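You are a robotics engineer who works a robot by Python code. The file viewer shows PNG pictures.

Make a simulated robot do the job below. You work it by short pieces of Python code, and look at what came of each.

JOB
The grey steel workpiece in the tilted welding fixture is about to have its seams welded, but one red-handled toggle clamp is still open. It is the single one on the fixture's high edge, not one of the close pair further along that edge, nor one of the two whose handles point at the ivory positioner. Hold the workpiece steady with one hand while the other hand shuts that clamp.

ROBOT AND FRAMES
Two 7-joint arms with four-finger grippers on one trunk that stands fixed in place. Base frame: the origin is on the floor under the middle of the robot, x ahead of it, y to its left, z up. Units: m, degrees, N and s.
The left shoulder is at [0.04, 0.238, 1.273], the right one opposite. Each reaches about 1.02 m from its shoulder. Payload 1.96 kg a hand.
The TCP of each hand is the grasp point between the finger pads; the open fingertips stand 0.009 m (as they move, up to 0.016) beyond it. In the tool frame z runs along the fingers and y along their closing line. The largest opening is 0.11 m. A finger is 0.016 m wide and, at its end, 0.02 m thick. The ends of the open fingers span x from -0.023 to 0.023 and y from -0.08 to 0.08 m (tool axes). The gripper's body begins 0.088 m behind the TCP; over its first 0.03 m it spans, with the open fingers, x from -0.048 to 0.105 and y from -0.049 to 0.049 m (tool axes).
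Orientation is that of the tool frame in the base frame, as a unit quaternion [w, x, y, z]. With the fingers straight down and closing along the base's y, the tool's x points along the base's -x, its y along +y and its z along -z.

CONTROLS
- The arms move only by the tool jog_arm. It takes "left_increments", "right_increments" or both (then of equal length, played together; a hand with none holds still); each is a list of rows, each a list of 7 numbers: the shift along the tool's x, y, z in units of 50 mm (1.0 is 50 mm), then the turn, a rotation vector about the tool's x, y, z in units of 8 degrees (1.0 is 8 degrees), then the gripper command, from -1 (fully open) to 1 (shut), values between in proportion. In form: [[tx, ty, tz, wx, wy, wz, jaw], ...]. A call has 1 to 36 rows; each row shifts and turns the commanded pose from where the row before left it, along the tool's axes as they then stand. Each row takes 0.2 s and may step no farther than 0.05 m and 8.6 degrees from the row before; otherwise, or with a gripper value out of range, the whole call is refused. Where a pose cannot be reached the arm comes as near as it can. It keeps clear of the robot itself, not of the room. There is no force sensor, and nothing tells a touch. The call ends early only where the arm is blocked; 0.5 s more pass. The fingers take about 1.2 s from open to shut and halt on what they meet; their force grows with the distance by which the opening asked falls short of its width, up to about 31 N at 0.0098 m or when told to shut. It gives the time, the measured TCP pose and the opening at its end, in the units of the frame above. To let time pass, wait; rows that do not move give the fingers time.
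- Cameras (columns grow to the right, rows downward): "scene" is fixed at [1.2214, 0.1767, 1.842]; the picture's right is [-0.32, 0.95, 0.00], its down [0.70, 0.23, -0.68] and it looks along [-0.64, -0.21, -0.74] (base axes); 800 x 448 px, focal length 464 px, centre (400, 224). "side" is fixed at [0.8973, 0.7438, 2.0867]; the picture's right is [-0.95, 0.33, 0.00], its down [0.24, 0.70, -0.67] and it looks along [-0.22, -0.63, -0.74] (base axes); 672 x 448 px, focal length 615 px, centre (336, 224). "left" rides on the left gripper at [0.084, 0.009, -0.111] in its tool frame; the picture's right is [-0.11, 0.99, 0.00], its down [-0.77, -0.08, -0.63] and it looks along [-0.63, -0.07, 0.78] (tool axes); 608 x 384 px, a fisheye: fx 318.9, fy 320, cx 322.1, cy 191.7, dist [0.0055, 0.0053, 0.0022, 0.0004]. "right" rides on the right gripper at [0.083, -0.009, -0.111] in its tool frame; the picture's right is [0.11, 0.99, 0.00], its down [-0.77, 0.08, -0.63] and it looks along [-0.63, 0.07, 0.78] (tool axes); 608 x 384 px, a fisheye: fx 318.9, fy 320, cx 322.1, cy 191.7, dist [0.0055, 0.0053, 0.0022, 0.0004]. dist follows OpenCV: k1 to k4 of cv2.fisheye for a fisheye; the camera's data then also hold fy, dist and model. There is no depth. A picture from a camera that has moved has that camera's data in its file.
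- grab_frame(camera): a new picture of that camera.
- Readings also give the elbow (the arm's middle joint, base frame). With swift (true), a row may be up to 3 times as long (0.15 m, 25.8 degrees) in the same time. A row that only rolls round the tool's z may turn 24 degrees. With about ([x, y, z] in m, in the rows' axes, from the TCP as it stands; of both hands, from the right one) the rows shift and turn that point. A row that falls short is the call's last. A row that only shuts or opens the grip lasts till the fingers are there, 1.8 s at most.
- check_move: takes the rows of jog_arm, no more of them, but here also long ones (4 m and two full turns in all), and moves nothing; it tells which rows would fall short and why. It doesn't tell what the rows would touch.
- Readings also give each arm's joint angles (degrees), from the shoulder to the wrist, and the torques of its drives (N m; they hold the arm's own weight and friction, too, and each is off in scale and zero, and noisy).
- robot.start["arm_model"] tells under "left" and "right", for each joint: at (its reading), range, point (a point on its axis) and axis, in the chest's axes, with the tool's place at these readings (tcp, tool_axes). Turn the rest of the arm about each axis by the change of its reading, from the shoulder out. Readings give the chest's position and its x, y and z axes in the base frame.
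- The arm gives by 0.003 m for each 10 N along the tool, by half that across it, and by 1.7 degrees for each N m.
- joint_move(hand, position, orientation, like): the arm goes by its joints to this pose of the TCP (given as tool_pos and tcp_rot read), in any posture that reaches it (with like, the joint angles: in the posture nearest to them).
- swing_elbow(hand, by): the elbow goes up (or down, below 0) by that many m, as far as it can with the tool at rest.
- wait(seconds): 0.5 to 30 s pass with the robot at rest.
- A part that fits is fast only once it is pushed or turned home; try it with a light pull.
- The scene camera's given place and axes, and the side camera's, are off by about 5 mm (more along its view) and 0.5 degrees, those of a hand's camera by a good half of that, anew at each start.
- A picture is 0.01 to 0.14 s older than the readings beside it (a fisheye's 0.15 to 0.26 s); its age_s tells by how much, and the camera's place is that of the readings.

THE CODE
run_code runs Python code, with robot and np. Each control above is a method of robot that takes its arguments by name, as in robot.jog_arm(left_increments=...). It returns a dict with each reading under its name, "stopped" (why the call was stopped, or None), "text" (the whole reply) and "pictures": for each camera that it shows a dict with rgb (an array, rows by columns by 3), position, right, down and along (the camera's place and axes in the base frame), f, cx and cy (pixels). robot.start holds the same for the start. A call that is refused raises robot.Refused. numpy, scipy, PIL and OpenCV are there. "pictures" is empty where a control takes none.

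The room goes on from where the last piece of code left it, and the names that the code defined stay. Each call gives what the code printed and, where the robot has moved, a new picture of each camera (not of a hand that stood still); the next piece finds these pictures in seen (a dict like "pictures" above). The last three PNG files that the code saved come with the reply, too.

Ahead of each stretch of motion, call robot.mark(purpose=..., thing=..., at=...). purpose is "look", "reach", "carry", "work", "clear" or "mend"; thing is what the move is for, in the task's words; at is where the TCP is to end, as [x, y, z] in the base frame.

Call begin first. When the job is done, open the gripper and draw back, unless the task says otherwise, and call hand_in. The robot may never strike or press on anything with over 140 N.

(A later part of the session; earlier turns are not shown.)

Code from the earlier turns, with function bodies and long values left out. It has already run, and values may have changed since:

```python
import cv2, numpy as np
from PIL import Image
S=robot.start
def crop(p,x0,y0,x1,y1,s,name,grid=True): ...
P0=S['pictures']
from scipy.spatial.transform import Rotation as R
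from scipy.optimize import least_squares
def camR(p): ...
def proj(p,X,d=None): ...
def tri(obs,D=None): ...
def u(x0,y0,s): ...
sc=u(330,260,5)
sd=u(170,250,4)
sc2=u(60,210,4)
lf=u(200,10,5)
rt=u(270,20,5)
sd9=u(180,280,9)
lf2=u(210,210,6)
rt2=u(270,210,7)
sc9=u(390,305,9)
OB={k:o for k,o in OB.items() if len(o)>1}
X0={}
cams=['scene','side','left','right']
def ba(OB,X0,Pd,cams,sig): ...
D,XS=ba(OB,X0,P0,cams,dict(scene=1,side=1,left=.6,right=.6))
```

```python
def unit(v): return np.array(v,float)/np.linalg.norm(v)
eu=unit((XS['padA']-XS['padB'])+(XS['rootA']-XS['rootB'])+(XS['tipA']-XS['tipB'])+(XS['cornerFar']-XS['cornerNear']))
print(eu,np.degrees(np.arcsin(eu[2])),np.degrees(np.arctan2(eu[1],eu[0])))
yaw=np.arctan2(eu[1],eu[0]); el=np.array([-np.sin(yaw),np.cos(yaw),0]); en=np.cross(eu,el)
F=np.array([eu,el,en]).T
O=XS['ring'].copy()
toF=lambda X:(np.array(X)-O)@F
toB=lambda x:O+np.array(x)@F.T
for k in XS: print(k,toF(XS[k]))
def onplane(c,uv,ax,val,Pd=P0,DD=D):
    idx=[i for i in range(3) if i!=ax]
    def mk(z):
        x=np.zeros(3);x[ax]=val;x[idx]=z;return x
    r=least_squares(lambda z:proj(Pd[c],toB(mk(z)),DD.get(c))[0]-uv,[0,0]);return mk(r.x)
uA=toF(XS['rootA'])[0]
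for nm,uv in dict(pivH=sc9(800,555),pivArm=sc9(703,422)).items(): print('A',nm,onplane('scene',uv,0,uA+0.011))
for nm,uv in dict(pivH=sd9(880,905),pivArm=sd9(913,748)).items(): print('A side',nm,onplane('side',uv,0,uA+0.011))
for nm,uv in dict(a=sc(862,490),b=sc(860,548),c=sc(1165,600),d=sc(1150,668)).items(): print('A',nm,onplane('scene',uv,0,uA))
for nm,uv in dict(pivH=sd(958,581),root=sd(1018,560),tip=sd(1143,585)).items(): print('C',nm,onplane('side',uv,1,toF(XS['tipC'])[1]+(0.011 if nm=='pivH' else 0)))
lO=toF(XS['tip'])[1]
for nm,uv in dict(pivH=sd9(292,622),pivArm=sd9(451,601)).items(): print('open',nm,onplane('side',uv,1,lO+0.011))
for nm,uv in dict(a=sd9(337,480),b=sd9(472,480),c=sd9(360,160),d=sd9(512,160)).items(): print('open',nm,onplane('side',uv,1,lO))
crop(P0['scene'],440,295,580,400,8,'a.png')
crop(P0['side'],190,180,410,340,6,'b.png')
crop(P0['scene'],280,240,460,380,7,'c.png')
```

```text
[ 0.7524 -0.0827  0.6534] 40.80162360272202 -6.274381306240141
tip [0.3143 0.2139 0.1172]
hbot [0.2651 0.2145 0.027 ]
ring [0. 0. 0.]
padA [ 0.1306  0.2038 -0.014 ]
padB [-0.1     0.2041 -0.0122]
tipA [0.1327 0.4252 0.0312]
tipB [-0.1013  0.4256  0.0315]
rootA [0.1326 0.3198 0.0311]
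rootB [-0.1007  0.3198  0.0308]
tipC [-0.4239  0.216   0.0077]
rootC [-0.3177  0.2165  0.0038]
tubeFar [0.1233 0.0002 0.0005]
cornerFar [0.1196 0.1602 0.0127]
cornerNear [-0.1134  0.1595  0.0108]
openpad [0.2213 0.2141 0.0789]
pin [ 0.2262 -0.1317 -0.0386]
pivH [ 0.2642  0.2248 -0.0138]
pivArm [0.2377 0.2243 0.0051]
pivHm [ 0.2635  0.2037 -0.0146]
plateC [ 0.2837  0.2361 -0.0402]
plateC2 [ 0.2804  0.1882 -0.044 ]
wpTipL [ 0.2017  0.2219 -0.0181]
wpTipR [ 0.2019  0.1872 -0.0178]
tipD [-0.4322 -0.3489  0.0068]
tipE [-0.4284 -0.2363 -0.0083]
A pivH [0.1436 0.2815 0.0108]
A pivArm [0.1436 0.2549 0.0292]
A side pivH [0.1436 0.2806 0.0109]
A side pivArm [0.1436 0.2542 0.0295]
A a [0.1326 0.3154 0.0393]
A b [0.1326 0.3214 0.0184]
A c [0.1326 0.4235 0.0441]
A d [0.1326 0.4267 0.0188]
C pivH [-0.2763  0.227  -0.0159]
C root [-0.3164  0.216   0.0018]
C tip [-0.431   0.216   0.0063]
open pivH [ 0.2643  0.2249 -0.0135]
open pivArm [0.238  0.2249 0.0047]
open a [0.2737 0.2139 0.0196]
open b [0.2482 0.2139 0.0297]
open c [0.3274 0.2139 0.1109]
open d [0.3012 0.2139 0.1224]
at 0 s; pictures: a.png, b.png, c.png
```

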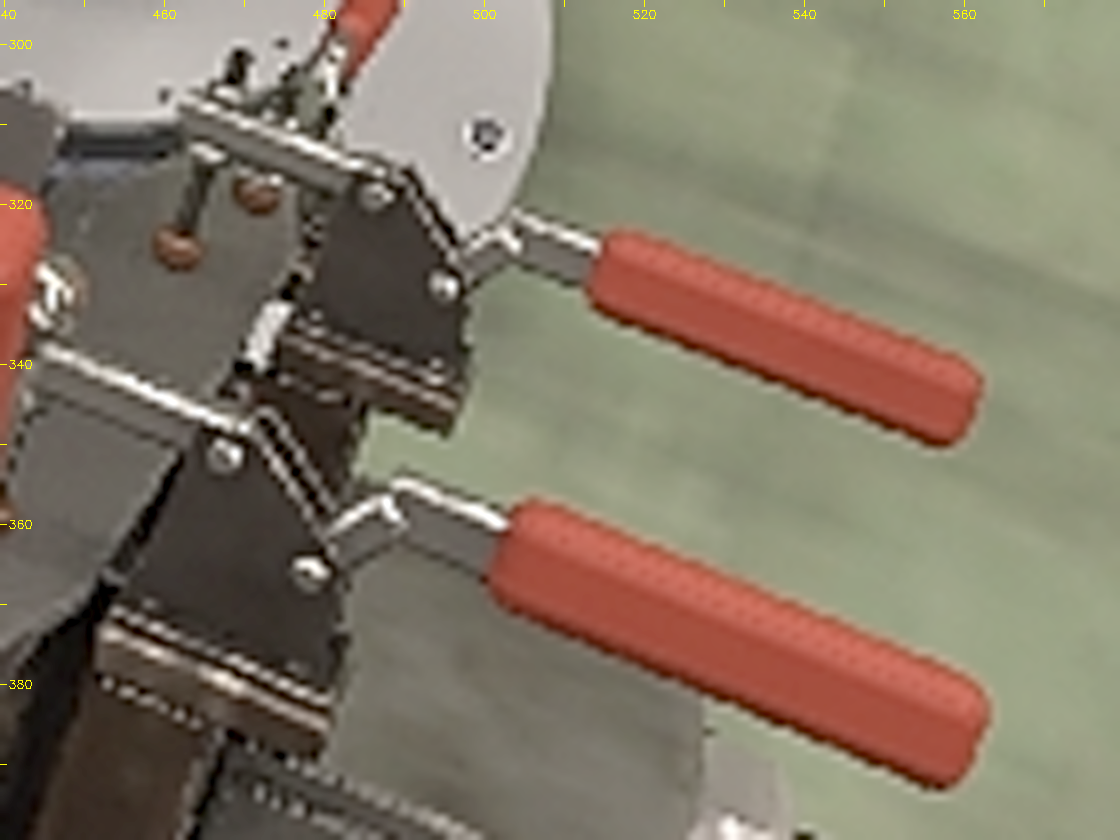

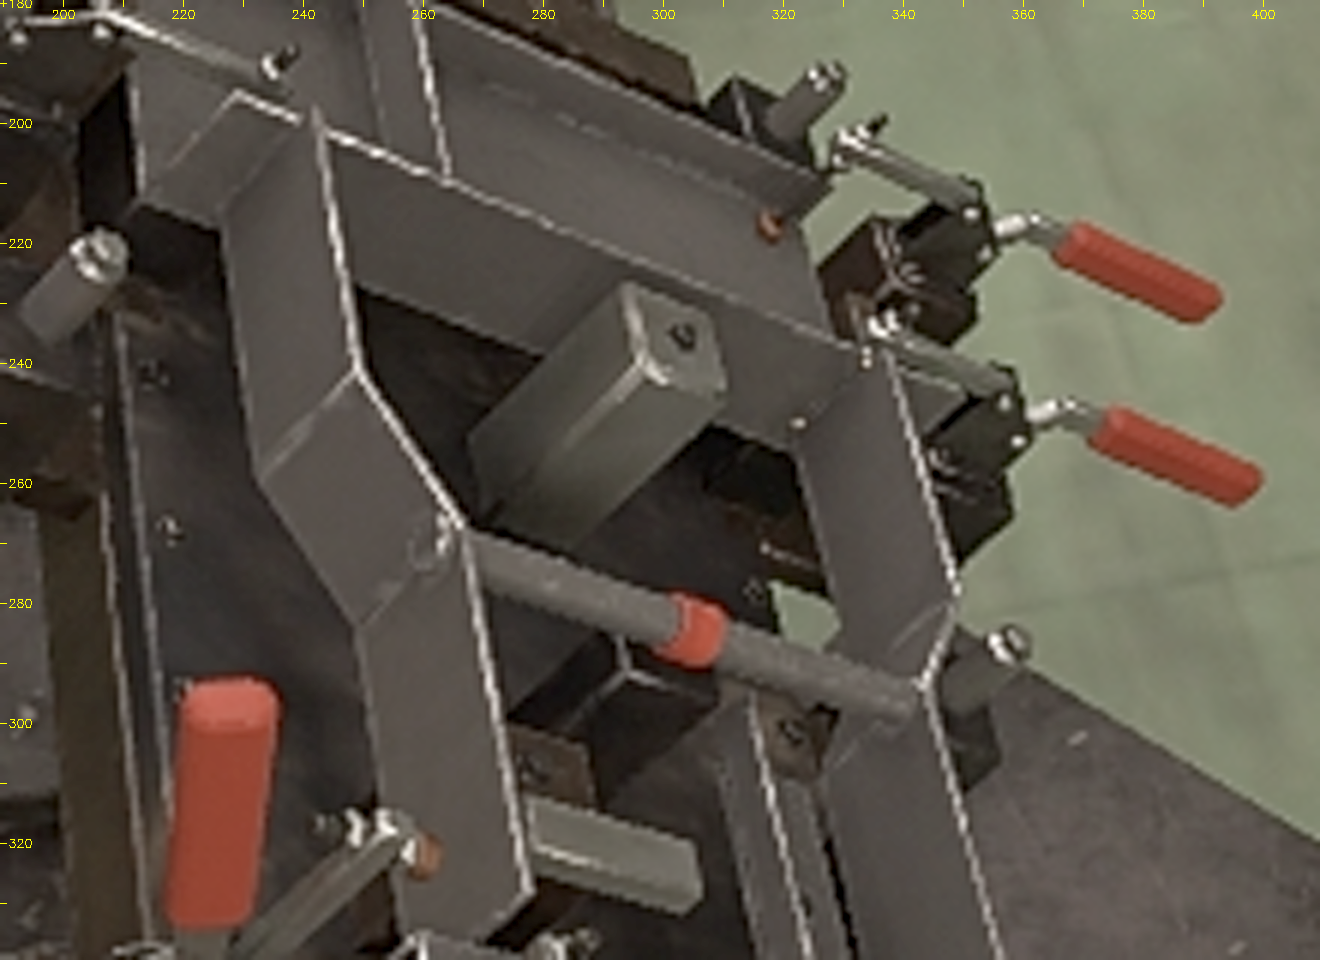

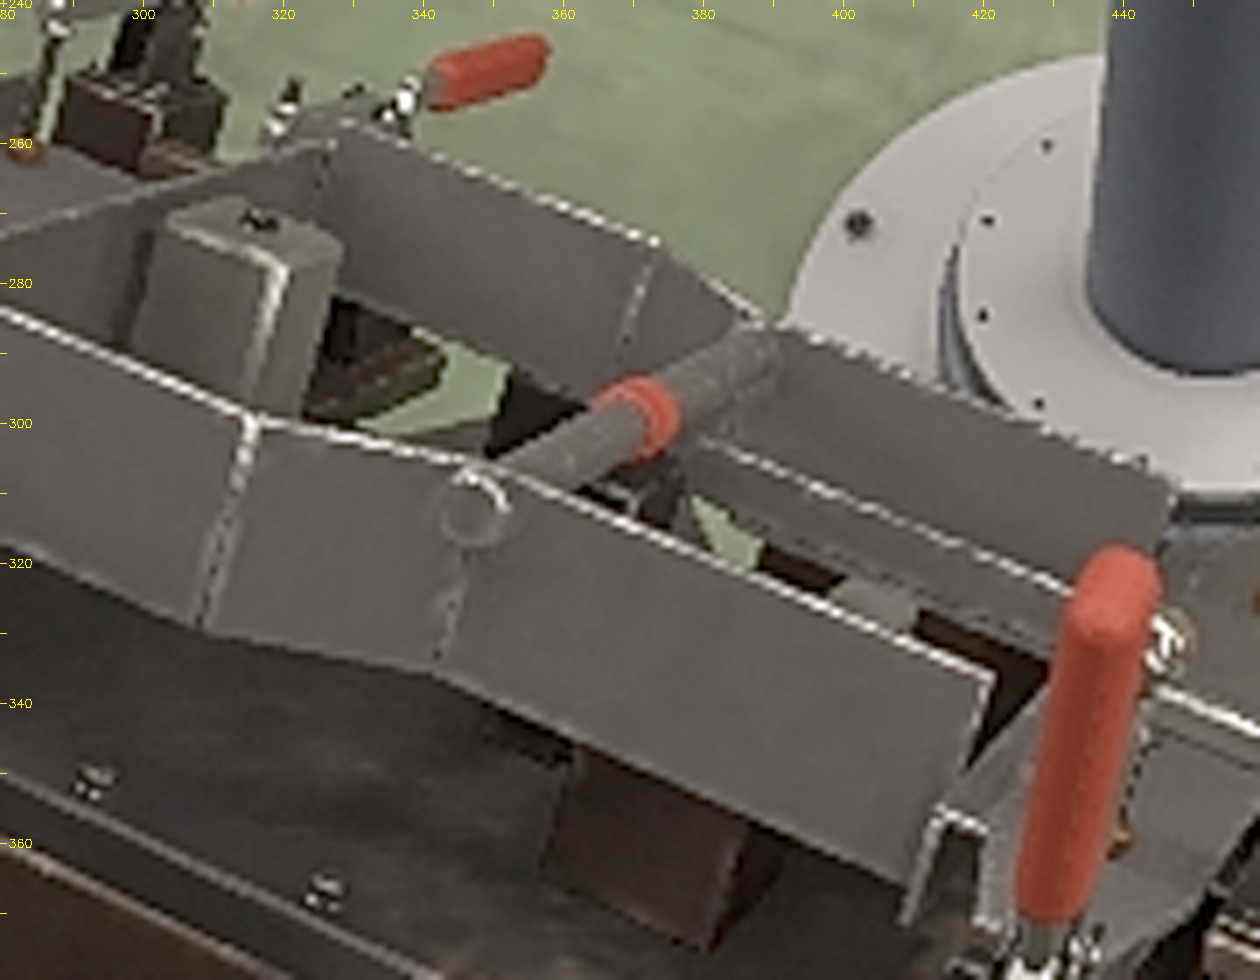

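```python
sd6=u(190,180,6); sc7=u(280,240,7)
def triF(o):
    X,r=tri([(P0[c],uv) for c,uv in o.items()],[D[c] for c in o]); return toF(X),r.round(1)
print('rib start',triF(dict(scene=sc7(700,440),side=sd6(750,690),right=rt(212,733))))
print('green blk',triF(dict(side=sd6(697,845),right=rt(340,852),left=lf(343,918))))
print('green blk',triF(dict(side=sd6(700,900),right=rt(392,858),left=lf(402,920))))
print('tall post',triF(dict(scene=sc7(258,220),side=sd6(683,335),right=(237,147))))
print('brown blk',triF(dict(side=sd6(530,770),right=rt(262,960))))
print('tube near',triF(dict(scene=sc7(765,350),side=sd6(905,700),right=rt(228,565),left=lf(170,665))))
for n in (-0.02,-0.04,-0.06,-0.08):
    print(n,onplane('side',sd6(625,672),2,n),onplane('scene',sc7(635,500),2,n))
# tube & ring diameter
print([onplane('right',rt(*a),2,0.0) for a in [(145,797),(208,808),(163,760),(207,765),(180,778),(175,830)]])
crop(P0['right'],250,120,390,250,8,'a.png')
crop(P0['side'],420,20,610,230,5,'b.png')
crop(P0['scene'],350,0,600,100,5,'c.png')
```

```text
rib start (array([-0.0355,  0.0108, -0.0117]), array([-0.5, -0.4, -0.3,  0.3,  0.4, -0.1]))
green blk (array([ 0.0012,  0.0834, -0.0239]), array([-0.9, -0.6,  1. , -0.9, -0.1,  0.3]))
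green blk (array([ 0.0008,  0.1087, -0.0269]), array([ 0. ,  0.5,  0.6, -0. , -1. ,  0.2]))
tall post (array([-0.0361, -0.165 ,  0.0016]), array([ 0.9,  0.3,  0.7,  0.7, -1.6,  0.7]))
brown blk (array([ 0.0606,  0.0583, -0.0386]), array([ 0.2,  0.2, -0.2,  0.2]))
tube near (array([-0.1103,  0.0007,  0.0011]), array([-1.1, -0.3, -0.1, -0. ,  0.6, -0.4,  0.5,  0.3]))
-0.02 [ 0.0203  0.0128 -0.02  ] [ 0.018   0.0129 -0.02  ]
-0.04 [ 0.0002 -0.0077 -0.04  ] [-0.0331 -0.0032 -0.04  ]
-0.06 [-0.02   -0.0281 -0.06  ] [-0.0842 -0.0194 -0.06  ]
-0.08 [-0.0401 -0.0486 -0.08  ] [-0.1354 -0.0356 -0.08  ]
[array([ 0.0006, -0.0145,  0.    ]), array([-0.0007,  0.0138,  0.    ]), array([-0.0171, -0.0102,  0.    ]), array([-0.0192,  0.0094,  0.    ]), array([-0.0109, -0.0011,  0.    ]), array([0.0119, 0.0015, 0.    ])]
at 0 s; pictures: a.png, b.png, c.png
```

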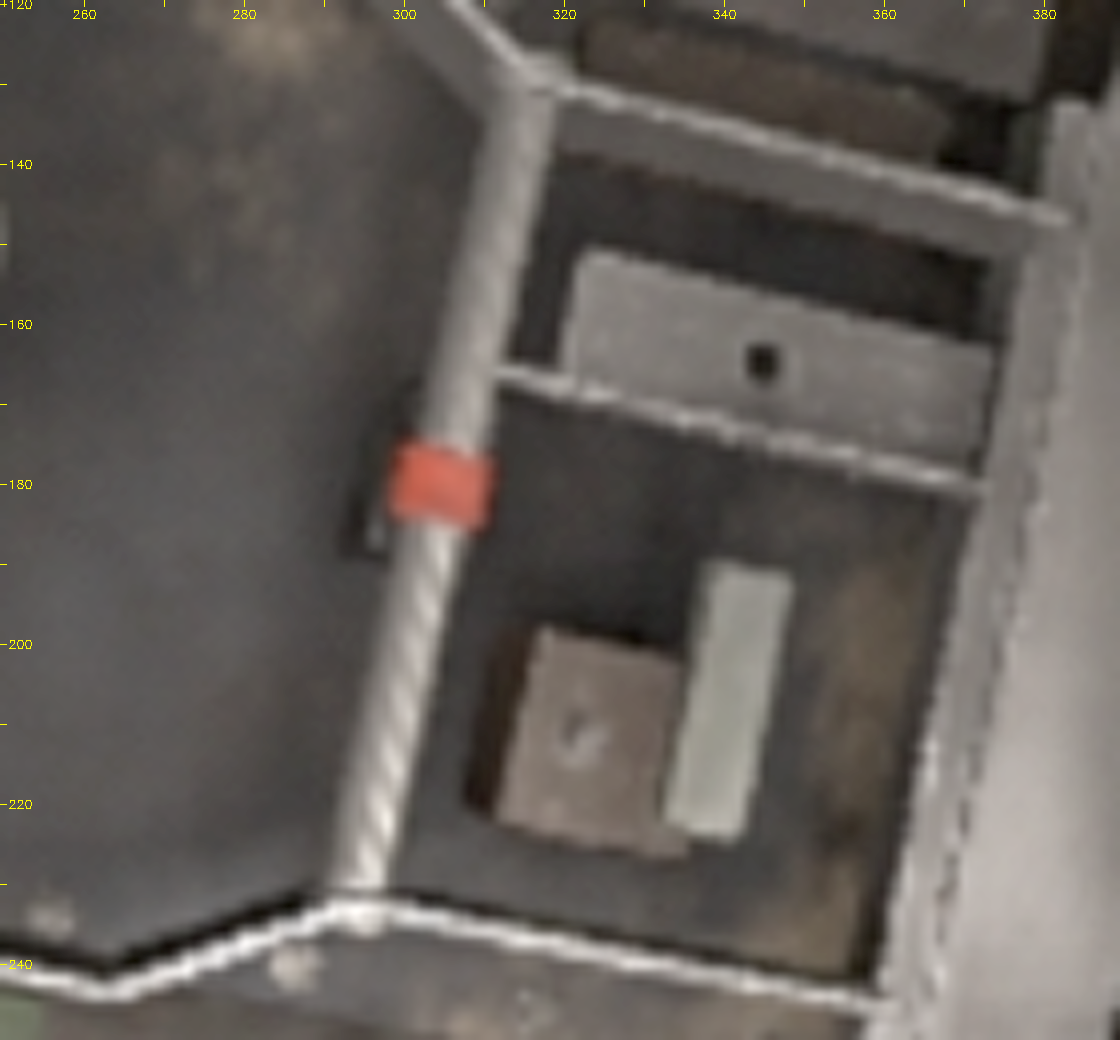

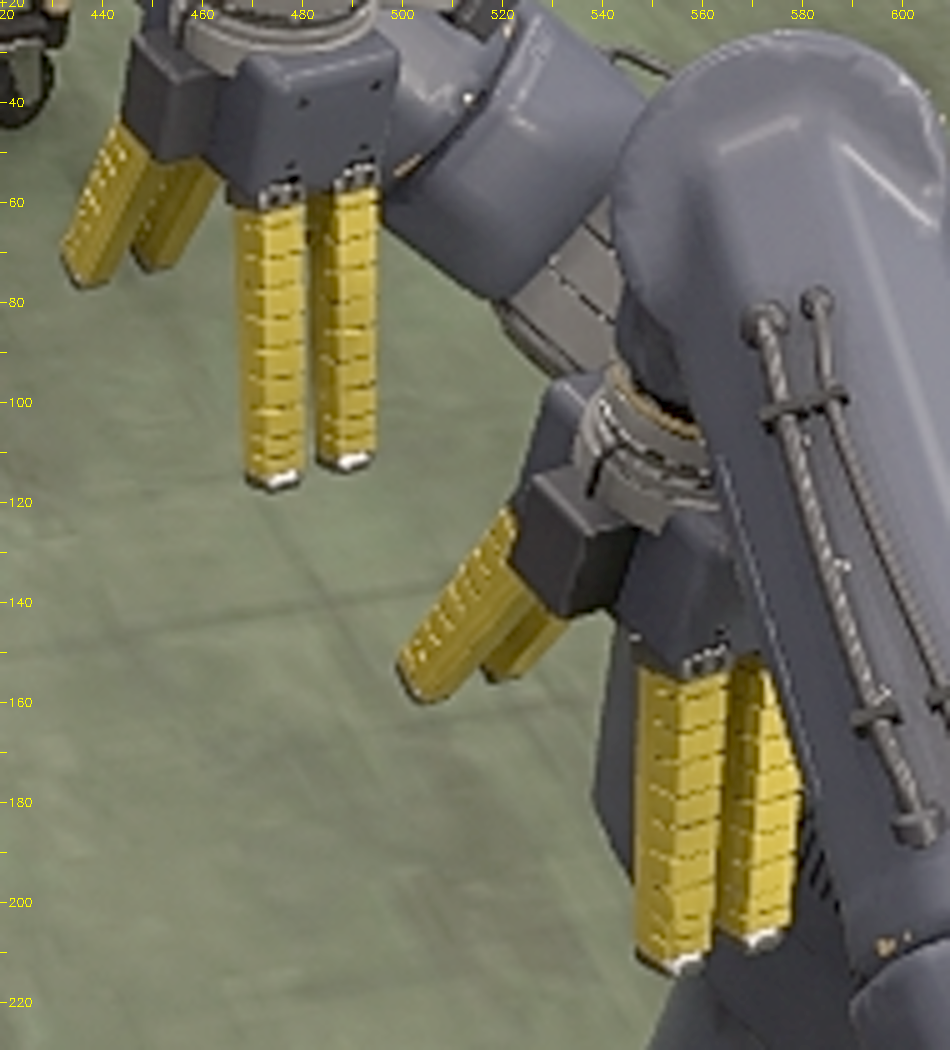

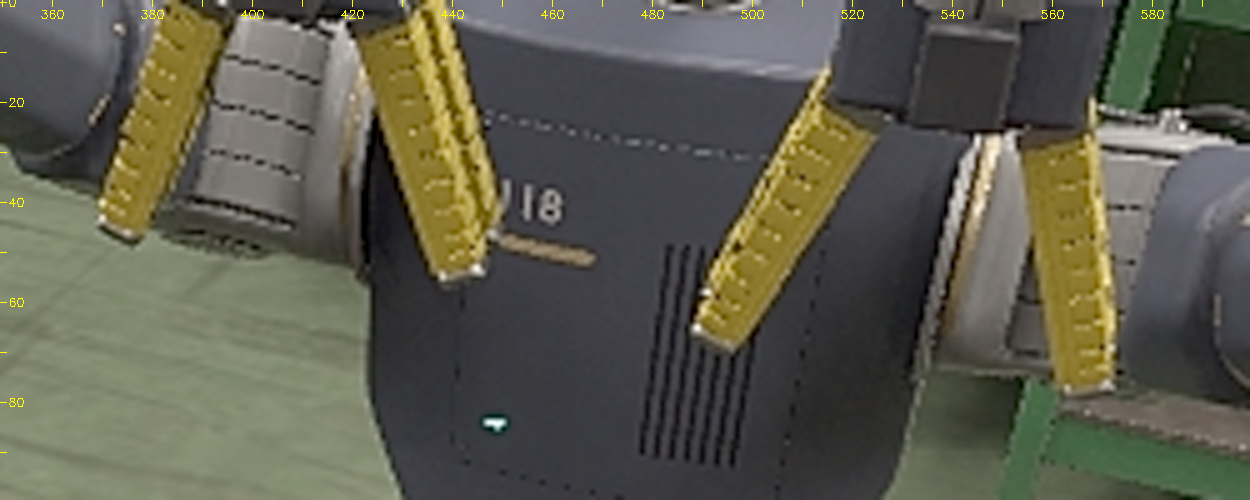

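```python
def q2R(q): return R.from_quat([q[1],q[2],q[3],q[0]])
def pose(r,h): return np.array(r[h+'_tool_pos'],float),q2R(r[h+'_tcp_rot'])
def rows_from(p0,R0,path):
    out=[];p,Rr=p0,R0
    for (pn,Rn,j) in path:
        out.append([float(v) for v in np.r_[Rr.inv().apply(pn-p)/0.05,np.degrees((Rr.inv()*Rn).as_rotvec())/8,j]]);p,Rr=pn,Rn
    return out
ss=lambda t:t*t*(3-2*t)
def slerp(Ra,Rb,t): return Ra*R.from_rotvec((Ra.inv()*Rb).as_rotvec()*t)
eh=np.array([np.cos(yaw),np.sin(yaw),0]); ez=np.array([0,0,1.])
def Rp(pitch):
    a=np.radians(pitch); z=eh*np.cos(a)-ez*np.sin(a); x=np.cross(el,z); return R.from_matrix(np.array([x,el,z]).T)
tilt=np.degrees(np.arcsin(eu[2]))
PIV=np.array([0.2642,0.214,-0.0137]); TOP=0.0335; TIP=0.015
def hpt(th,s,t):
    a=np.radians(th); return toB(PIV+np.array([s*np.cos(a)-t*np.sin(a),0,s*np.sin(a)+t*np.cos(a)]))
def pushpose(th,sc_,pitch,gap=0):
    # fingertip face's centre at station sc_ on the handle, nearest edge on the handle's top face
    Rr=Rp(pitch); dlt=np.radians((th+tilt-90)+pitch)
    c=hpt(th,sc_,TOP+gap+0.023*abs(np.sin(dlt)))
    return c-Rr.apply([0,0,TIP]),Rr
for nm,uv in dict(screw=sd9(565,335),armtip=sd9(675,315),pad=sd9(727,385)).items():
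    x=onplane('side',uv,1,0.214);print(nm,x,toB(x))
armpts=np.array([onplane('side',uv,1,0.214) for uv in (sd9(565,335),sd9(675,315),sd9(745,385))])
AP=np.array([0.238,0.214,0.0047])
for th in np.linspace(61,0,8):
    f=1-th/61; p,Rr=pushpose(th,0.112+0.008*f,20+14*f)
    b=np.radians(82*f); Rb=np.array([[np.cos(b),0,-np.sin(b)],[0,1,0],[np.sin(b),0,np.cos(b)]])
    pts=Rr.inv().apply(toB(AP+(armpts-AP)@Rb.T)-p)
    w=p-Rr.apply([0,0,0.228])
    print(round(th),p,'wrist d',np.linalg.norm(w-[0.04,0.238,1.273]).round(3),pts[:,[0,2]].ravel())
pL,RL=pose(S,'left');pR,RR=pose(S,'right')
N=18
pL1,RL1=pushpose(61,0.112,20); pL1=pL1-RL1.apply([0,0,0.06])
RG=R.from_matrix(np.array([-eu,el,-en]).T); pR1=toB([0.055,0,0.075])
pathL=[(pL+(pL1-pL)*ss(t),slerp(RL,RL1,ss(t)),min(1,-1+2*t*1.4)) for t in np.arange(1,N+1)/N]
pathR=[(pR+(pR1-pR)*ss(t),slerp(RR,RG,ss(t)),min(-0.1,-1+0.9*t*1.6)) for t in np.arange(1,N+1)/N]
ext=[(*pushpose(th,0.112+0.008*(1-th/61),20+14*(1-th/61)),1) for th in np.linspace(61,-6,12)]
extR=[(toB([0.055,0,0.0]),RG,-0.1)]*12
print(pL1,pR1)
r=robot.check_move(left_increments=rows_from(pL,RL,pathL+ext),right_increments=rows_from(pR,RR,pathR+extR))
print(r['text'])
```

```text
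screw [0.2594 0.214  0.0791] [0.8535 0.1149 1.1677]
armtip [0.2429 0.214  0.0932] [0.8319 0.1173 1.1676]
pad [0.2189 0.214  0.0774] [0.8241 0.1181 1.14  ]
61 [0.8362 0.1168 1.206 ] wrist d 0.592 [0.0301 0.0294 0.0376 0.0091 0.0686 0.0082]
52 [0.8546 0.1148 1.2169] wrist d 0.613 [ 0.0585  0.0078  0.0707 -0.0102  0.101  -0.0037]
44 [0.8746 0.1126 1.2244] wrist d 0.637 [ 0.0878 -0.0118  0.1039 -0.0264  0.1317 -0.0129]
35 [0.8957 0.1103 1.2285] wrist d 0.663 [ 0.1166 -0.0288  0.1357 -0.0392  0.1596 -0.0194]
26 [0.9172 0.1079 1.2288] wrist d 0.689 [ 0.1438 -0.0426  0.1648 -0.0481  0.1833 -0.0233]
17 [0.9372 0.1057 1.2262] wrist d 0.713 [ 0.1681 -0.0515  0.1898 -0.052   0.2019 -0.0234]
9 [0.9536 0.1039 1.2229] wrist d 0.734 [ 0.1892 -0.0532  0.2104 -0.0485  0.2154 -0.0179]
0 [0.9697 0.1021 1.2173] wrist d 0.754 [ 0.2066 -0.0519  0.2261 -0.0423  0.2236 -0.0114]
[0.7802 0.123  1.2266] [ 0.679  -0.0812  1.0311]
left hand would fall short: row 16, 17, 18, 19 (row 16: joint 5 at its end (1 is at the shoulder); short by 0.005 m and 1.0 degrees; another posture of the arm reaches the last pose)
at 0 s; pictures: scene, side
```

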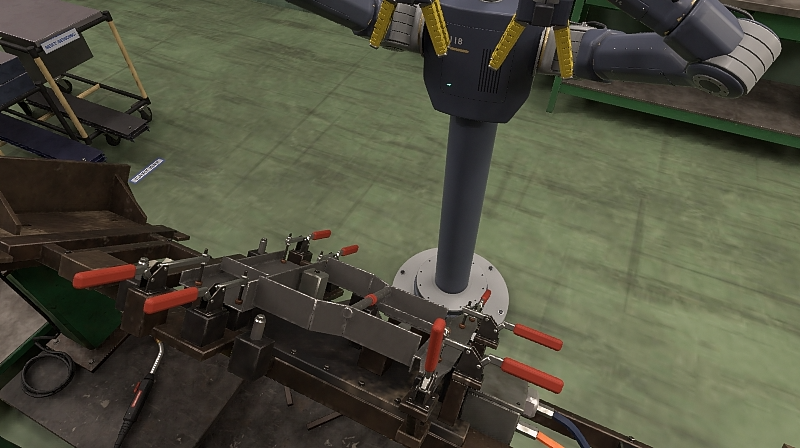

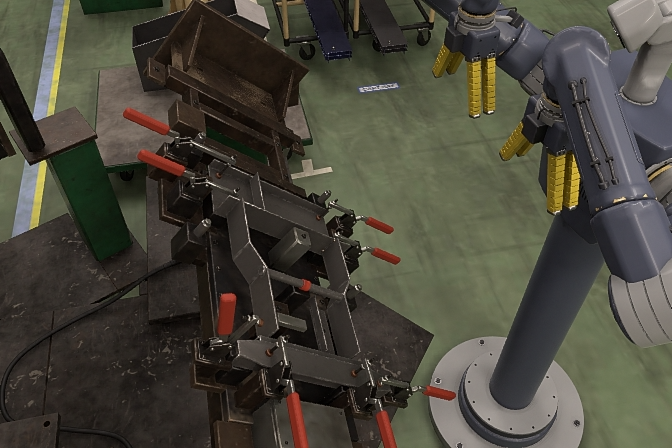

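```python
AM=S['arm_model']; CH=np.array(S['chest position'])
def fk(h,q):
    m=AM[h]; Rt=np.eye(3); t=np.zeros(3); pts=[];axs=[]
    for i in range(7):
        a=unit(m['axis'][i]); c=np.array(m['point'][i]); pts.append(Rt@c+t+CH); axs.append(Rt@a)
        Ri=R.from_rotvec(a*np.radians(q[i]-m['at'][i])).as_matrix()
        t=Rt@(c-Ri@c)+t; Rt=Rt@Ri
    return Rt@np.array(m['tcp'])+t+CH,R.from_matrix(Rt@np.array(m['tool_axes']).T),np.array(pts),np.array(axs)
def jac(h,q):
    p,Rr,pts,axs=fk(h,q); return np.vstack([np.cross(axs,p-pts).T,axs.T])
def track(h,q,path):
    q=np.array(q,float);out=[]
    for pn,Rn,_ in path:
        for it in range(30):
            p,Rr,_,_=fk(h,q); e=np.r_[pn-p,(Rn*Rr.inv()).as_rotvec()]
            J=jac(h,q); q+=np.degrees(0.4*J.T@np.linalg.solve(J@J.T+1e-5*np.eye(6),e))
        out.append(q.copy())
    return np.array(out)
for p0,p1 in [(20,34),(26,35),(30,36),(34,38)]:
    pf=lambda th:pushpose(th,0.116+0.004*(1-th/61),p0+(p1-p0)*(1-th/61))
    a,b=pf(61); print(p0,'screw in tool',b.inv().apply(toB(armpts)-a)[:,[0,2]].ravel())
    pL1=a-0.05*eh+0.015*ez; RL1=b
    pathL=[(pL+(pL1-pL)*ss(t),slerp(RL,RL1,ss(t)),min(1,-1+2*t*1.4)) for t in np.arange(1,N+1)/N]
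    ext=[(*pf(th),1) for th in np.linspace(61,-6,12)]
    r=robot.check_move(left_increments=rows_from(pL,RL,pathL+ext),right_increments=rows_from(pR,RR,pathR+extR))
    print(r['text'])
    Q=track('left',S['left_joint angles'],pathL+ext); print(Q[[8,17,18,22,28,29]].round(0)); print(fk('left',Q[17])[2][3],fk('left',Q[28])[2][3])
Q=track('right',S['right_joint angles'],pathR+extR); print(Q[[8,17,18]].round(0),fk('right',Q[18])[2][3])
```

```text
20 screw in tool [0.0335 0.0316 0.041  0.0112 0.072  0.0104]
left hand would fall short: row 16, 17, 18, 19 (row 16: joint 5 at its end (1 is at the shoulder); short by 0.005 m and 1.0 degrees; another posture of the arm reaches the last pose)
[[ 110.   36.  -79.  121. -139.  118. -138.]
 [  89.   34.  -83.  104. -178.   81. -129.]
 [  86.   30.  -82.   93. -176.   73. -129.]
 [  90.   24.  -81.   77. -162.   67. -139.]
 [  92.   10.  -78.   44. -143.   59. -160.]
 [  92.    7.  -77.   36. -140.   58. -165.]]
[0.4268 0.4562 1.2663] [0.4809 0.2834 1.2918]
26 screw in tool [0.0303 0.0365 0.0399 0.017  0.0708 0.0195]
every row is in reach
[[ 110.   36.  -79.  118. -136.  119. -140.]
 [  90.   33.  -82.  102. -170.   83. -134.]
 [  88.   29.  -81.   91. -169.   76. -135.]
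 [  91.   23.  -79.   75. -158.   70. -144.]
 [  91.    9.  -76.   42. -143.   61. -163.]
 [  92.    6.  -75.   35. -141.   59. -167.]]
[0.4295 0.4513 1.2785] [0.4815 0.2777 1.2908]
30 screw in tool [0.0279 0.0395 0.0389 0.0207 0.0695 0.0253]
every row is in reach
[[ 111.   36.  -79.  117. -135.  120. -141.]
 [  91.   32.  -82.  100. -166.   84. -137.]
 [  89.   28.  -81.   90. -164.   77. -139.]
 [  91.   22.  -79.   73. -155.   72. -148.]
 [  91.    8.  -75.   41. -143.   62. -165.]
 [  92.    5.  -74.   34. -141.   60. -169.]]
[0.4315 0.4472 1.2867] [0.4819 0.2721 1.292 ]
34 screw in tool [0.0253 0.0422 0.0376 0.0242 0.0678 0.0309]
every row is in reach
[[ 111.   35.  -79.  116. -133.  120. -142.]
 [  93.   31.  -81.   98. -161.   86. -140.]
 [  90.   27.  -80.   87. -159.   80. -143.]
 [  92.   21.  -78.   71. -152.   75. -152.]
 [  92.    7.  -74.   37. -141.   63. -168.]
 [  92.    4.  -73.   30. -139.   61. -173.]]
[0.4337 0.4422 1.2948] [0.4824 0.26   1.2969]
[[ 111.   30.  -91.  121. -125.  111. -123.]
 [  93.   24. -105.  107. -161.   94. -110.]
 [  87.   23. -105.   96. -162.   86. -112.]] [ 0.4591 -0.3795  1.2412]
at 0 s; pictures: scene, side
```

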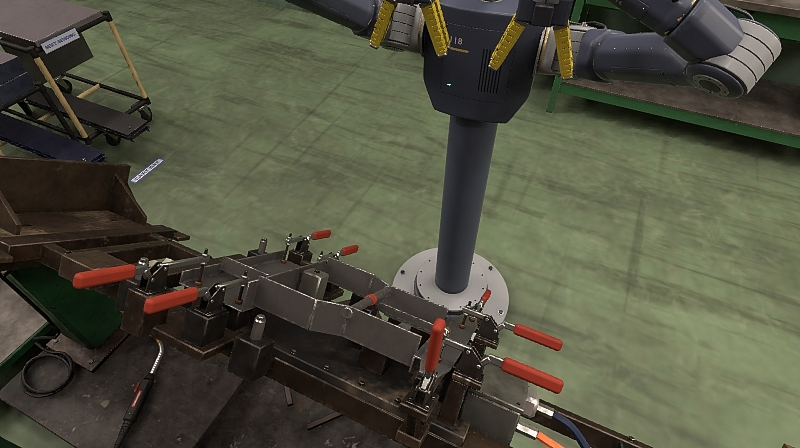

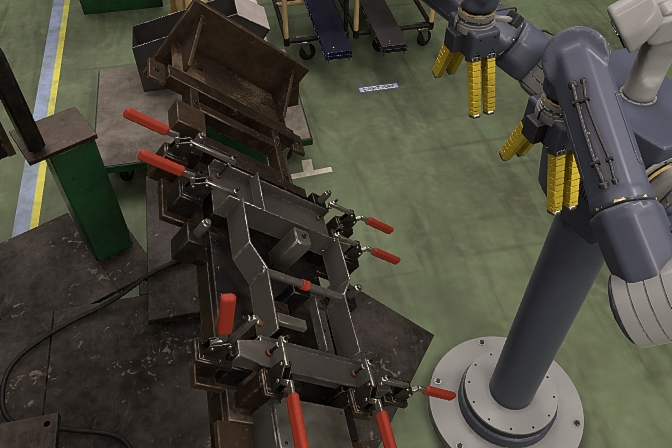

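```python
pf=lambda th:pushpose(th,0.116+0.004*(1-th/61),30+3*(1-th/61))
a,b=pf(61); pL1=a-0.045*eh+0.015*ez; RL1=b
pathL=[(pL+(pL1-pL)*ss(t),slerp(RL,RL1,ss(t)),min(1,-1+2*t*1.4)) for t in np.arange(1,N+1)/N]
robot.mark(purpose='reach',thing='grey steel workpiece (right hand; the left comes up to the open clamp)',at=[float(v) for v in pR1])
r1=robot.jog_arm(left_increments=rows_from(pL,RL,pathL),right_increments=rows_from(pR,RR,pathR))
print(r1['text']); print(pL1,RL1.as_quat(),pR1,RG.as_quat())
```

```text
time: 4.1
left_tool_pos: [0.7892, 0.121, 1.227]
left_tcp_rot: [0.5, 0.048, 0.864, -0.028]
left_grip_width: 0.0002
left_joint angles: [95.7, 32.1, -88.1, 99.0, -162.2, 79.5, -131.8]
left_joint torques: [30.52, -0.92, 12.9, -1.89, -0.76, -0.5, 0.18]
left_elbow: [0.428, 0.446, 1.3154]
right_tool_pos: [0.6794, -0.0812, 1.0308]
right_tcp_rot: [0.349, 0.052, 0.936, -0.016]
right_grip_width: 0.0624
right_joint angles: [97.3, 23.1, -110.7, 107.3, -157.6, 89.4, -104.1]
right_joint torques: [30.74, -0.12, 10.31, -1.8, -0.46, -0.55, -0.05]
right_elbow: [0.4572, -0.3817, 1.314]
left joints allow a turn about the tool's z of: [100.0, -310.0]
right joints allow a turn about the tool's z of: [280.0, -100.0]
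chest position: [-0.0001, 0.0007, 1.2723]
chest axes: [[1.0, 0.0, 0.0], [0.0, 1.0, 0.0], [0.0, 0.0, 1.0]]
[0.7887 0.122  1.2267] [ 0.0474  0.8647 -0.0274  0.4993] [ 0.679  -0.0812  1.0311] [ 0.0513  0.9359 -0.0191  0.3481]
at 4 s; pictures: scene, right, left, side
```

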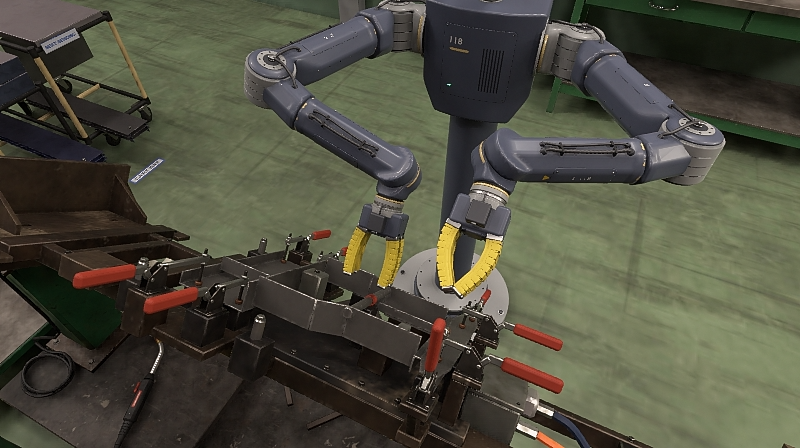

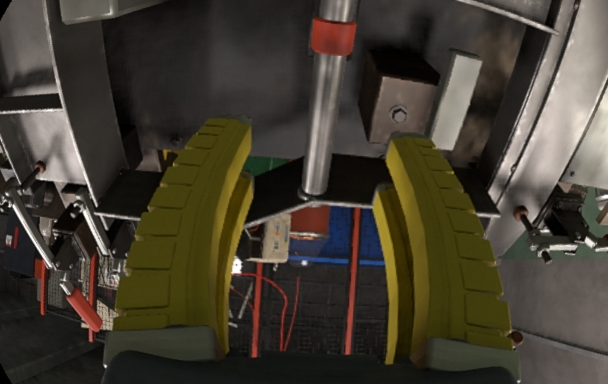

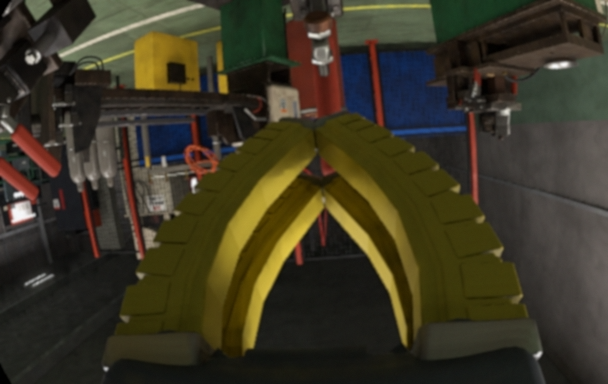

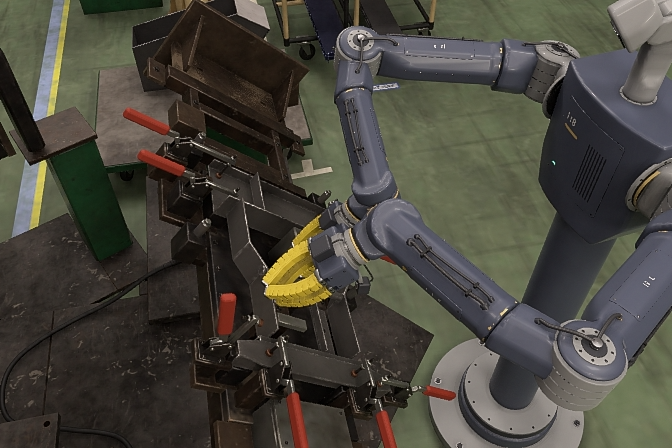

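```python
P1=dict(seen)
def overlay(p,pts,d=None):
    q=dict(p); im=p['rgb'].copy(); q['rgb']=im; q['uv']=proj(p,np.array(pts),d); return q
def crop2(p,pts,d,x0,y0,x1,y1,s,name):
    crop(p,x0,y0,x1,y1,s,name); im=np.array(Image.open(name))
    for uu,vv in proj(p,np.array(pts),d):
        cv2.drawMarker(im,(int((uu-x0+.5)*s),int((vv-y0+.5)*s)),(0,255,255),cv2.MARKER_CROSS,10,1)
    Image.fromarray(im).save(name)
pL,RL=pose(r1,'left');pR,RR=pose(r1,'right')
tipsL=[pL+RL.apply(v) for v in [(0,0,0),(0.023,0,0),(-0.023,0,0),(0.023,0,0.015),(-0.023,0,0.015)]]
crop2(P1['left'],tipsL+[XS['tip'],XS['hbot'],XS['openpad']]+list(toB(armpts)),D['left'],230,0,410,220,5,'a.png')
crop2(P1['right'],[toB([x,0,0]) for x in (0,0.03,0.055,0.08,0.117)],D['right'],220,0,440,230,5,'b.png')
crop2(P1['scene'],tipsL+[XS['tip']],D['scene'],410,200,530,345,8,'c.png')
```

```text
at 4 s; pictures: a.png, b.png, c.png
```

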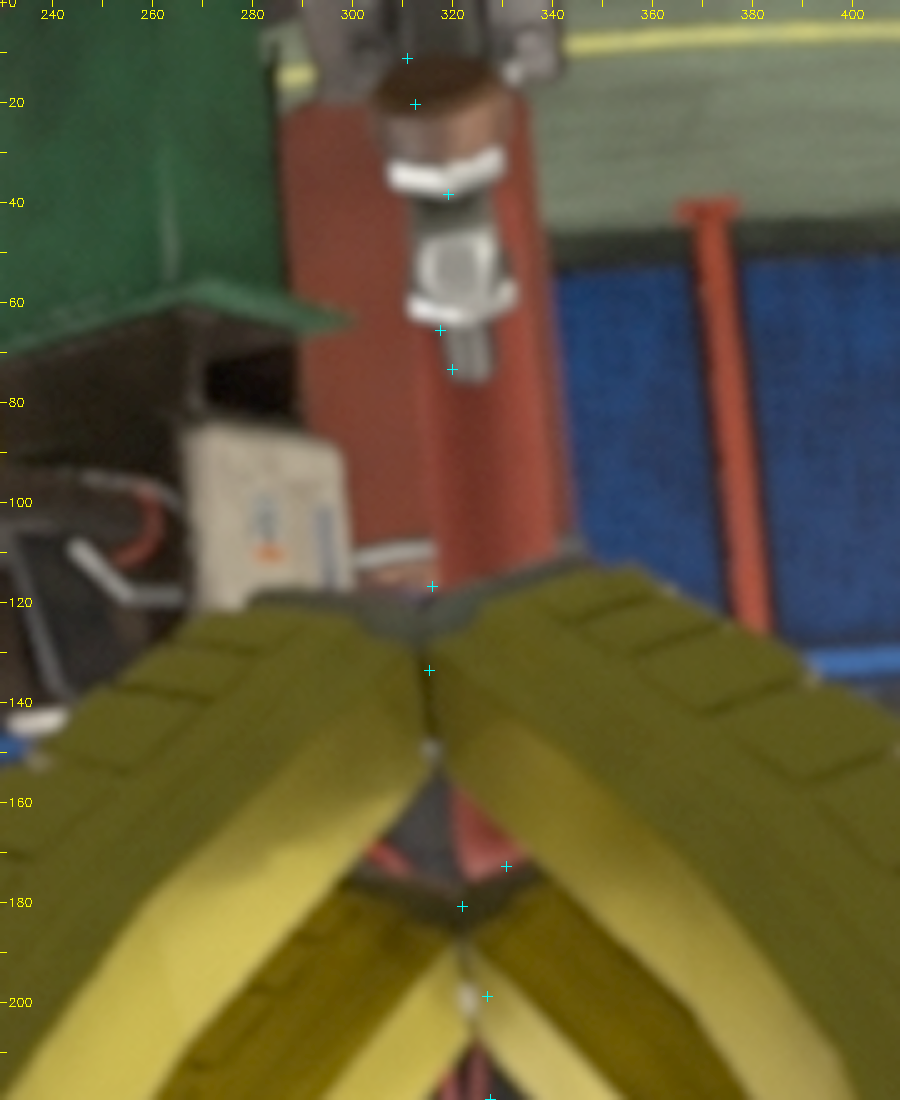

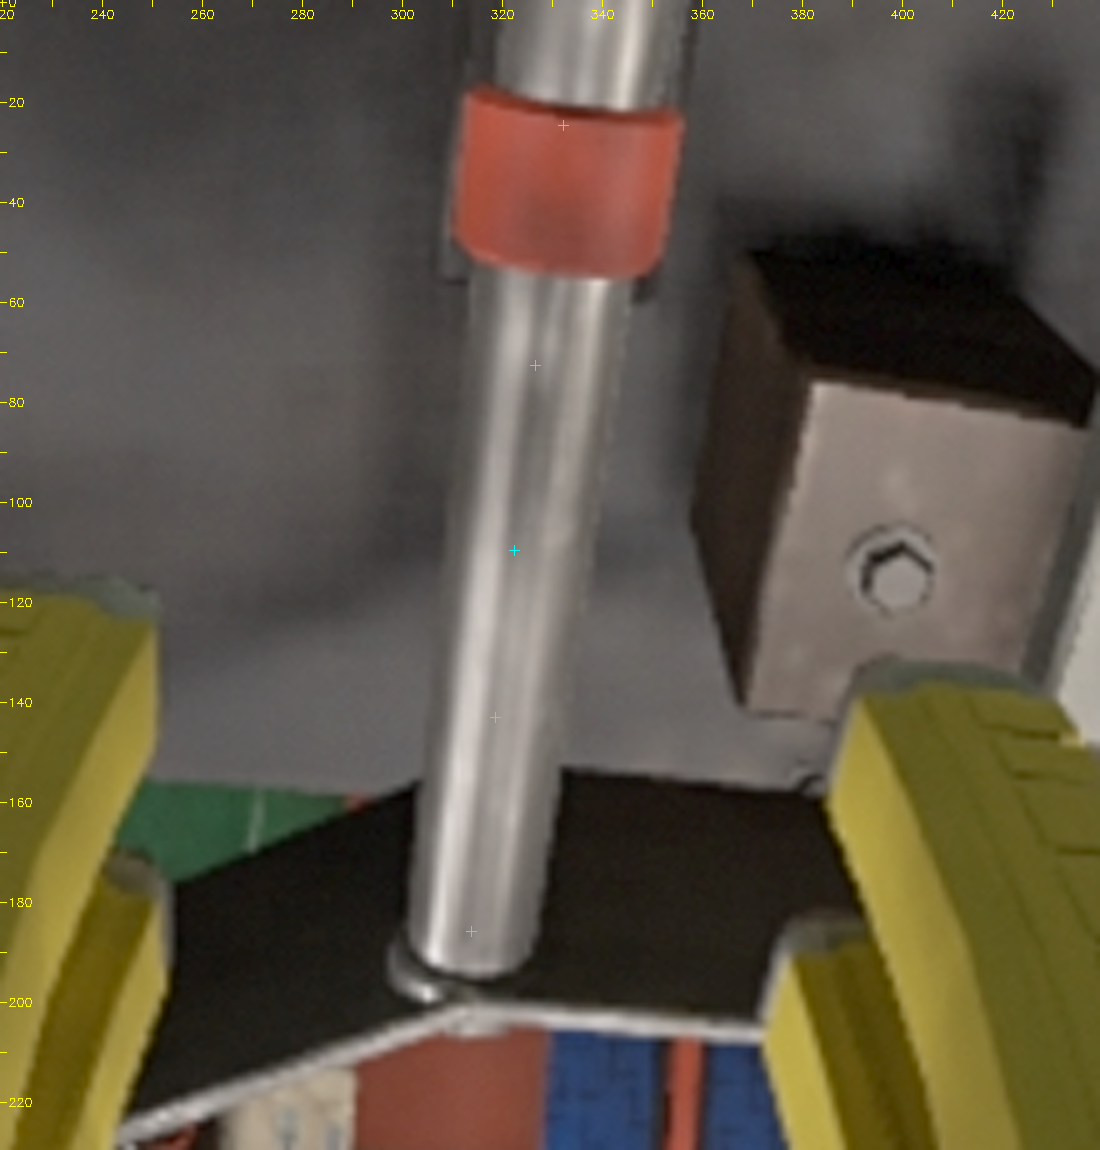

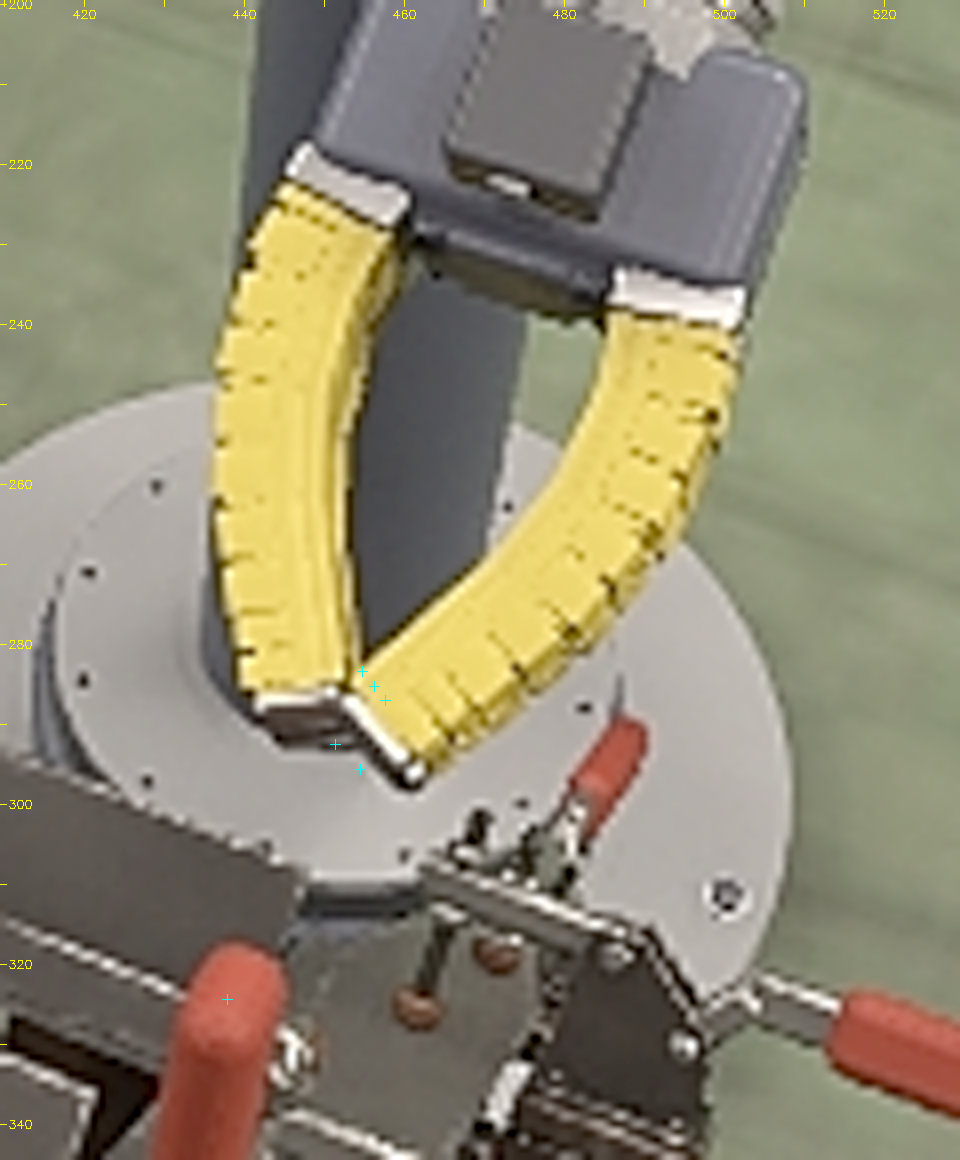

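```python
l1=u(230,0,5); rr1=u(220,0,5); s1=u(410,200,8)
Pd=dict(P0); Pd['left1']=P1['left']; Pd['right1']=P1['right']
OB2={k:dict(v) for k,v in OB.items() if k not in('pivHm',)}
OB2['openpad']['left1']=l1(442,112)
OB2['ring']['right1']=rr1(568,135)
OB2['screw']=dict(side=sd9(568,337),left1=l1(470,378),right=rt2(785,755),left=lf2(668,660))
OB2['bolt']=dict(side=sd6(530,770),right=rt(262,960),right1=rr1(893,578))
OB2['gb']=dict(side=sd6(700,900),right=rt(392,858),left=lf(402,920),right1=(481,56))
X1=dict(XS); X1['screw']=toB(armpts[0]); X1['bolt']=toB([0.06,0.058,-0.04]); X1['gb']=toB([0,0.108,-0.027])
ks=list(OB2); sig=dict(scene=1,side=1,left=.6,right=.6)
def f(z):
    Dd={c:z[6*i:6*i+6] for i,c in enumerate(cams)}; Xs=z[24:-2].reshape(-1,3); zn,xw=z[-2:]; r=[]
    for k,X in zip(ks,Xs):
        for c,uv in OB2[k].items(): r+=list((proj(Pd[c],X,Dd[c.rstrip('1')])[0]-uv)/(1.5 if c.endswith('1') else 0.7))
    r+=list((proj(P1['scene'],pL+RL.apply([-xw,0,zn]),Dd['scene'])[0]-s1(340,692))/0.7)
    r+=list((proj(P1['left'],pL+RL.apply([xw,0,zn]),Dd['left'])[0]-l1(420,612))/1.5)
    r+=[(zn-0.007)/0.003,(xw-0.023)/0.001]
    for c in cams: r+=list(Dd[c][:3]/(0.004*sig[c]))+list(Dd[c][3:]/np.radians(0.4*sig[c]))
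    return np.array(r)
z=least_squares(f,np.r_[np.concatenate([D[c] for c in cams]),np.concatenate([X1[k] for k in ks]),0.007,0.023],loss='soft_l1').x
D2={c:z[6*i:6*i+6] for i,c in enumerate(cams)}; X2=dict(zip(ks,z[24:-2].reshape(-1,3))); print(z[-2:])
for c in cams: print(c,D2[c][:3],np.degrees(D2[c][3:]))
for k in ks: print(k,toF(X2[k]),np.concatenate([proj(Pd[c],X2[k],D2[c.rstrip('1')])[0]-uv for c,uv in OB2[k].items()]).round(1))
print(f(z)[-30:-24])
print('left TCP',toF(pL),'right TCP',toF(pR))
```

```text
[0.006  0.0233]
scene [0.0021 0.0015 0.0003] [-0.0899 -0.3495 -0.1342]
side [-0.0007  0.0003 -0.0006] [-0.0373 -0.0415 -0.0855]
left [ 0.0048 -0.0003  0.0009] [-0.3824  0.0589  0.1637]
right [-0.0017  0.0025 -0.0004] [-0.0304  0.1383 -0.1311]
tip [0.3177 0.2167 0.1183] [-0.5  0.   0.2  0.3  0.3  0.3]
hbot [0.2688 0.2172 0.0285] [ 0.3 -0.7 -1.3  0.2 -0.2 -0.4]
ring [0.0032 0.0029 0.0005] [-0.  -0.  -0.3  0.1 -0.  -0.7  0.  -0.6  0.   1.3]
padA [ 0.1347  0.2066 -0.0126] [-1.4 -0.2  0.2  0.6  0.2  0.1  0.1  0.1]
padB [-0.0953  0.2066 -0.0112] [-0.4 -0.1 -0.1 -0.   0.1  0.3  0.3 -0.4]
tipA [0.1366 0.4268 0.0319] [ 0.6 -0.  -1.3 -0. ]
tipB [-0.0974  0.4275  0.0317] [ 0.9 -0.  -1.1 -0. ]
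rootA [0.1365 0.322  0.032 ] [-0.5 -0.4  0.   0.8  0.1  0.2]
rootB [-0.0966  0.3218  0.0312] [-0.5 -0.2  0.3  0.5 -0.1  0.3]
tipC [-0.4182  0.2183  0.0081] [-0.3  0.7 -0.2 -0.8  0.5  0.1  0.5 -0.6]
rootC [-0.3124  0.2189  0.0044] [-0.  -0.2  0.5  0.1 -0.3 -0.2]
tubeFar [0.1274 0.0035 0.0019] [ 0.4  0.   0.2  0.4 -0.1  0.1 -1.2  0.2]
cornerFar [0.1235 0.1628 0.0138] [-0.1 -0.2 -0.1  0.2]
cornerNear [-0.1087  0.1623  0.0117] [ 0.4  0.3  0.4 -0.1 -0.6  0.2]
openpad [0.2248 0.2172 0.08  ] [-0.5 -0.4  0.4 -0.3  0.6 -0.4 -0.3  0.3]
pin [ 0.2302 -0.1275 -0.0365] [ 0.   0.1  0.  -0.1]
pivH [ 0.2675  0.2271 -0.0125] [-0.  -0.1 -0.   0.1]
pivArm [0.2412 0.2266 0.0062] [ 0.1  0.4  0.2 -0.4]
plateC [ 0.287   0.2382 -0.0389] [ 0.1  0.3  0.2 -0.3]
plateC2 [ 0.2838  0.1906 -0.0426] [ 0.1  0.4  0.2 -0.4]
wpTipL [ 0.2056  0.2247 -0.0163] [ 0.5  0.5 -0.6  0.2 -0.1  0.3]
wpTipR [ 0.2059  0.1902 -0.016 ] [-0.5 -0.7  0.2 -0.6  0.6 -0. ]
tipD [-0.4253 -0.3433  0.0083] [-0.1 -0.2 -0.   0.2]
tipE [-0.4218 -0.2314 -0.0069] [-0.1 -0.2 -0.1  0.2]
screw [0.2624 0.2167 0.0805] [-0.  -0.2 -0.  -0.2 -0.   0.2  0.2 -0.2]
bolt [ 0.0678  0.0627 -0.0342] [ 0.  -0.4  0.1  1.5  0.2 -1.6]
gb [ 0.0063  0.1114 -0.0247] [-0.1  0.   0.3  0.4 -1.   0.6  0.7 -1.8]
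[ 0.3653  0.4171 -0.0104  0.1473 -0.3479  0.3057]
left TCP [0.2492 0.213  0.1662] right TCP [0.0551 0.     0.0745]
at 4 s; pictures: none, as the robot has not moved
```

```python
for dd in (D['right'],D2['right']):
    print(proj(P1['right'],[pR+RR.apply([0.023,y,0.011]) for y in(-0.031,0,0.031)],dd))
PIV=np.array([0.2675,0.217,-0.0125]); TIP=0.009
pR2=toB([0.058,0.002,-0.003])
M=6
path=[(pR1+(pR2-pR1)*ss(t),RG,-0.1) for t in np.arange(1,M+1)/M]+[(pR2,RG,1.0)]
robot.mark(purpose='reach',thing='grey steel workpiece (its cross tube)',at=[float(v) for v in pR2])
r2=robot.jog_arm(right_increments=rows_from(pR1,RG,path))
print(r2['text']); print(pR2,toF(pose(r2,'right')[0]))
```

```text
[[257.8103 115.6613]
 [328.6779 121.5953]
 [397.3802 129.5366]]
[[252.261  113.424 ]
 [323.8152 119.3204]
 [393.5683 127.3734]]
time: 6.5
left_tool_pos: [0.7899, 0.1206, 1.2265]
left_tcp_rot: [0.5, 0.047, 0.864, -0.027]
left_grip_width: 0.0002
left_joint angles: [95.7, 32.2, -88.1, 99.1, -162.3, 79.5, -131.8]
left_joint torques: [30.8, -0.6, 12.38, -1.47, -0.55, -0.54, -0.02]
left_elbow: [0.428, 0.446, 1.3154]
right_tool_pos: [0.7321, -0.0824, 0.9745]
right_tcp_rot: [0.348, 0.052, 0.936, -0.018]
right_grip_width: 0.0144
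right_joint angles: [90.8, 21.0, -110.9, 94.9, -157.8, 80.6, -106.1]
right_joint torques: [33.41, 0.27, 9.68, -0.83, -0.31, 0.03, 0.0]
right_elbow: [0.4632, -0.372, 1.2692]
right joints allow a turn about the tool's z of: [280.0, -100.0]
chest position: [0.0001, 0.0008, 1.2723]
chest axes: [[1.0, 0.0002, -0.0003], [-0.0002, 1.0, -0.0001], [0.0003, 0.0001, 1.0]]
[ 0.7321 -0.085   0.974 ] [ 0.0581  0.0046 -0.0024]
at 7 s; pictures: scene, right, side
```

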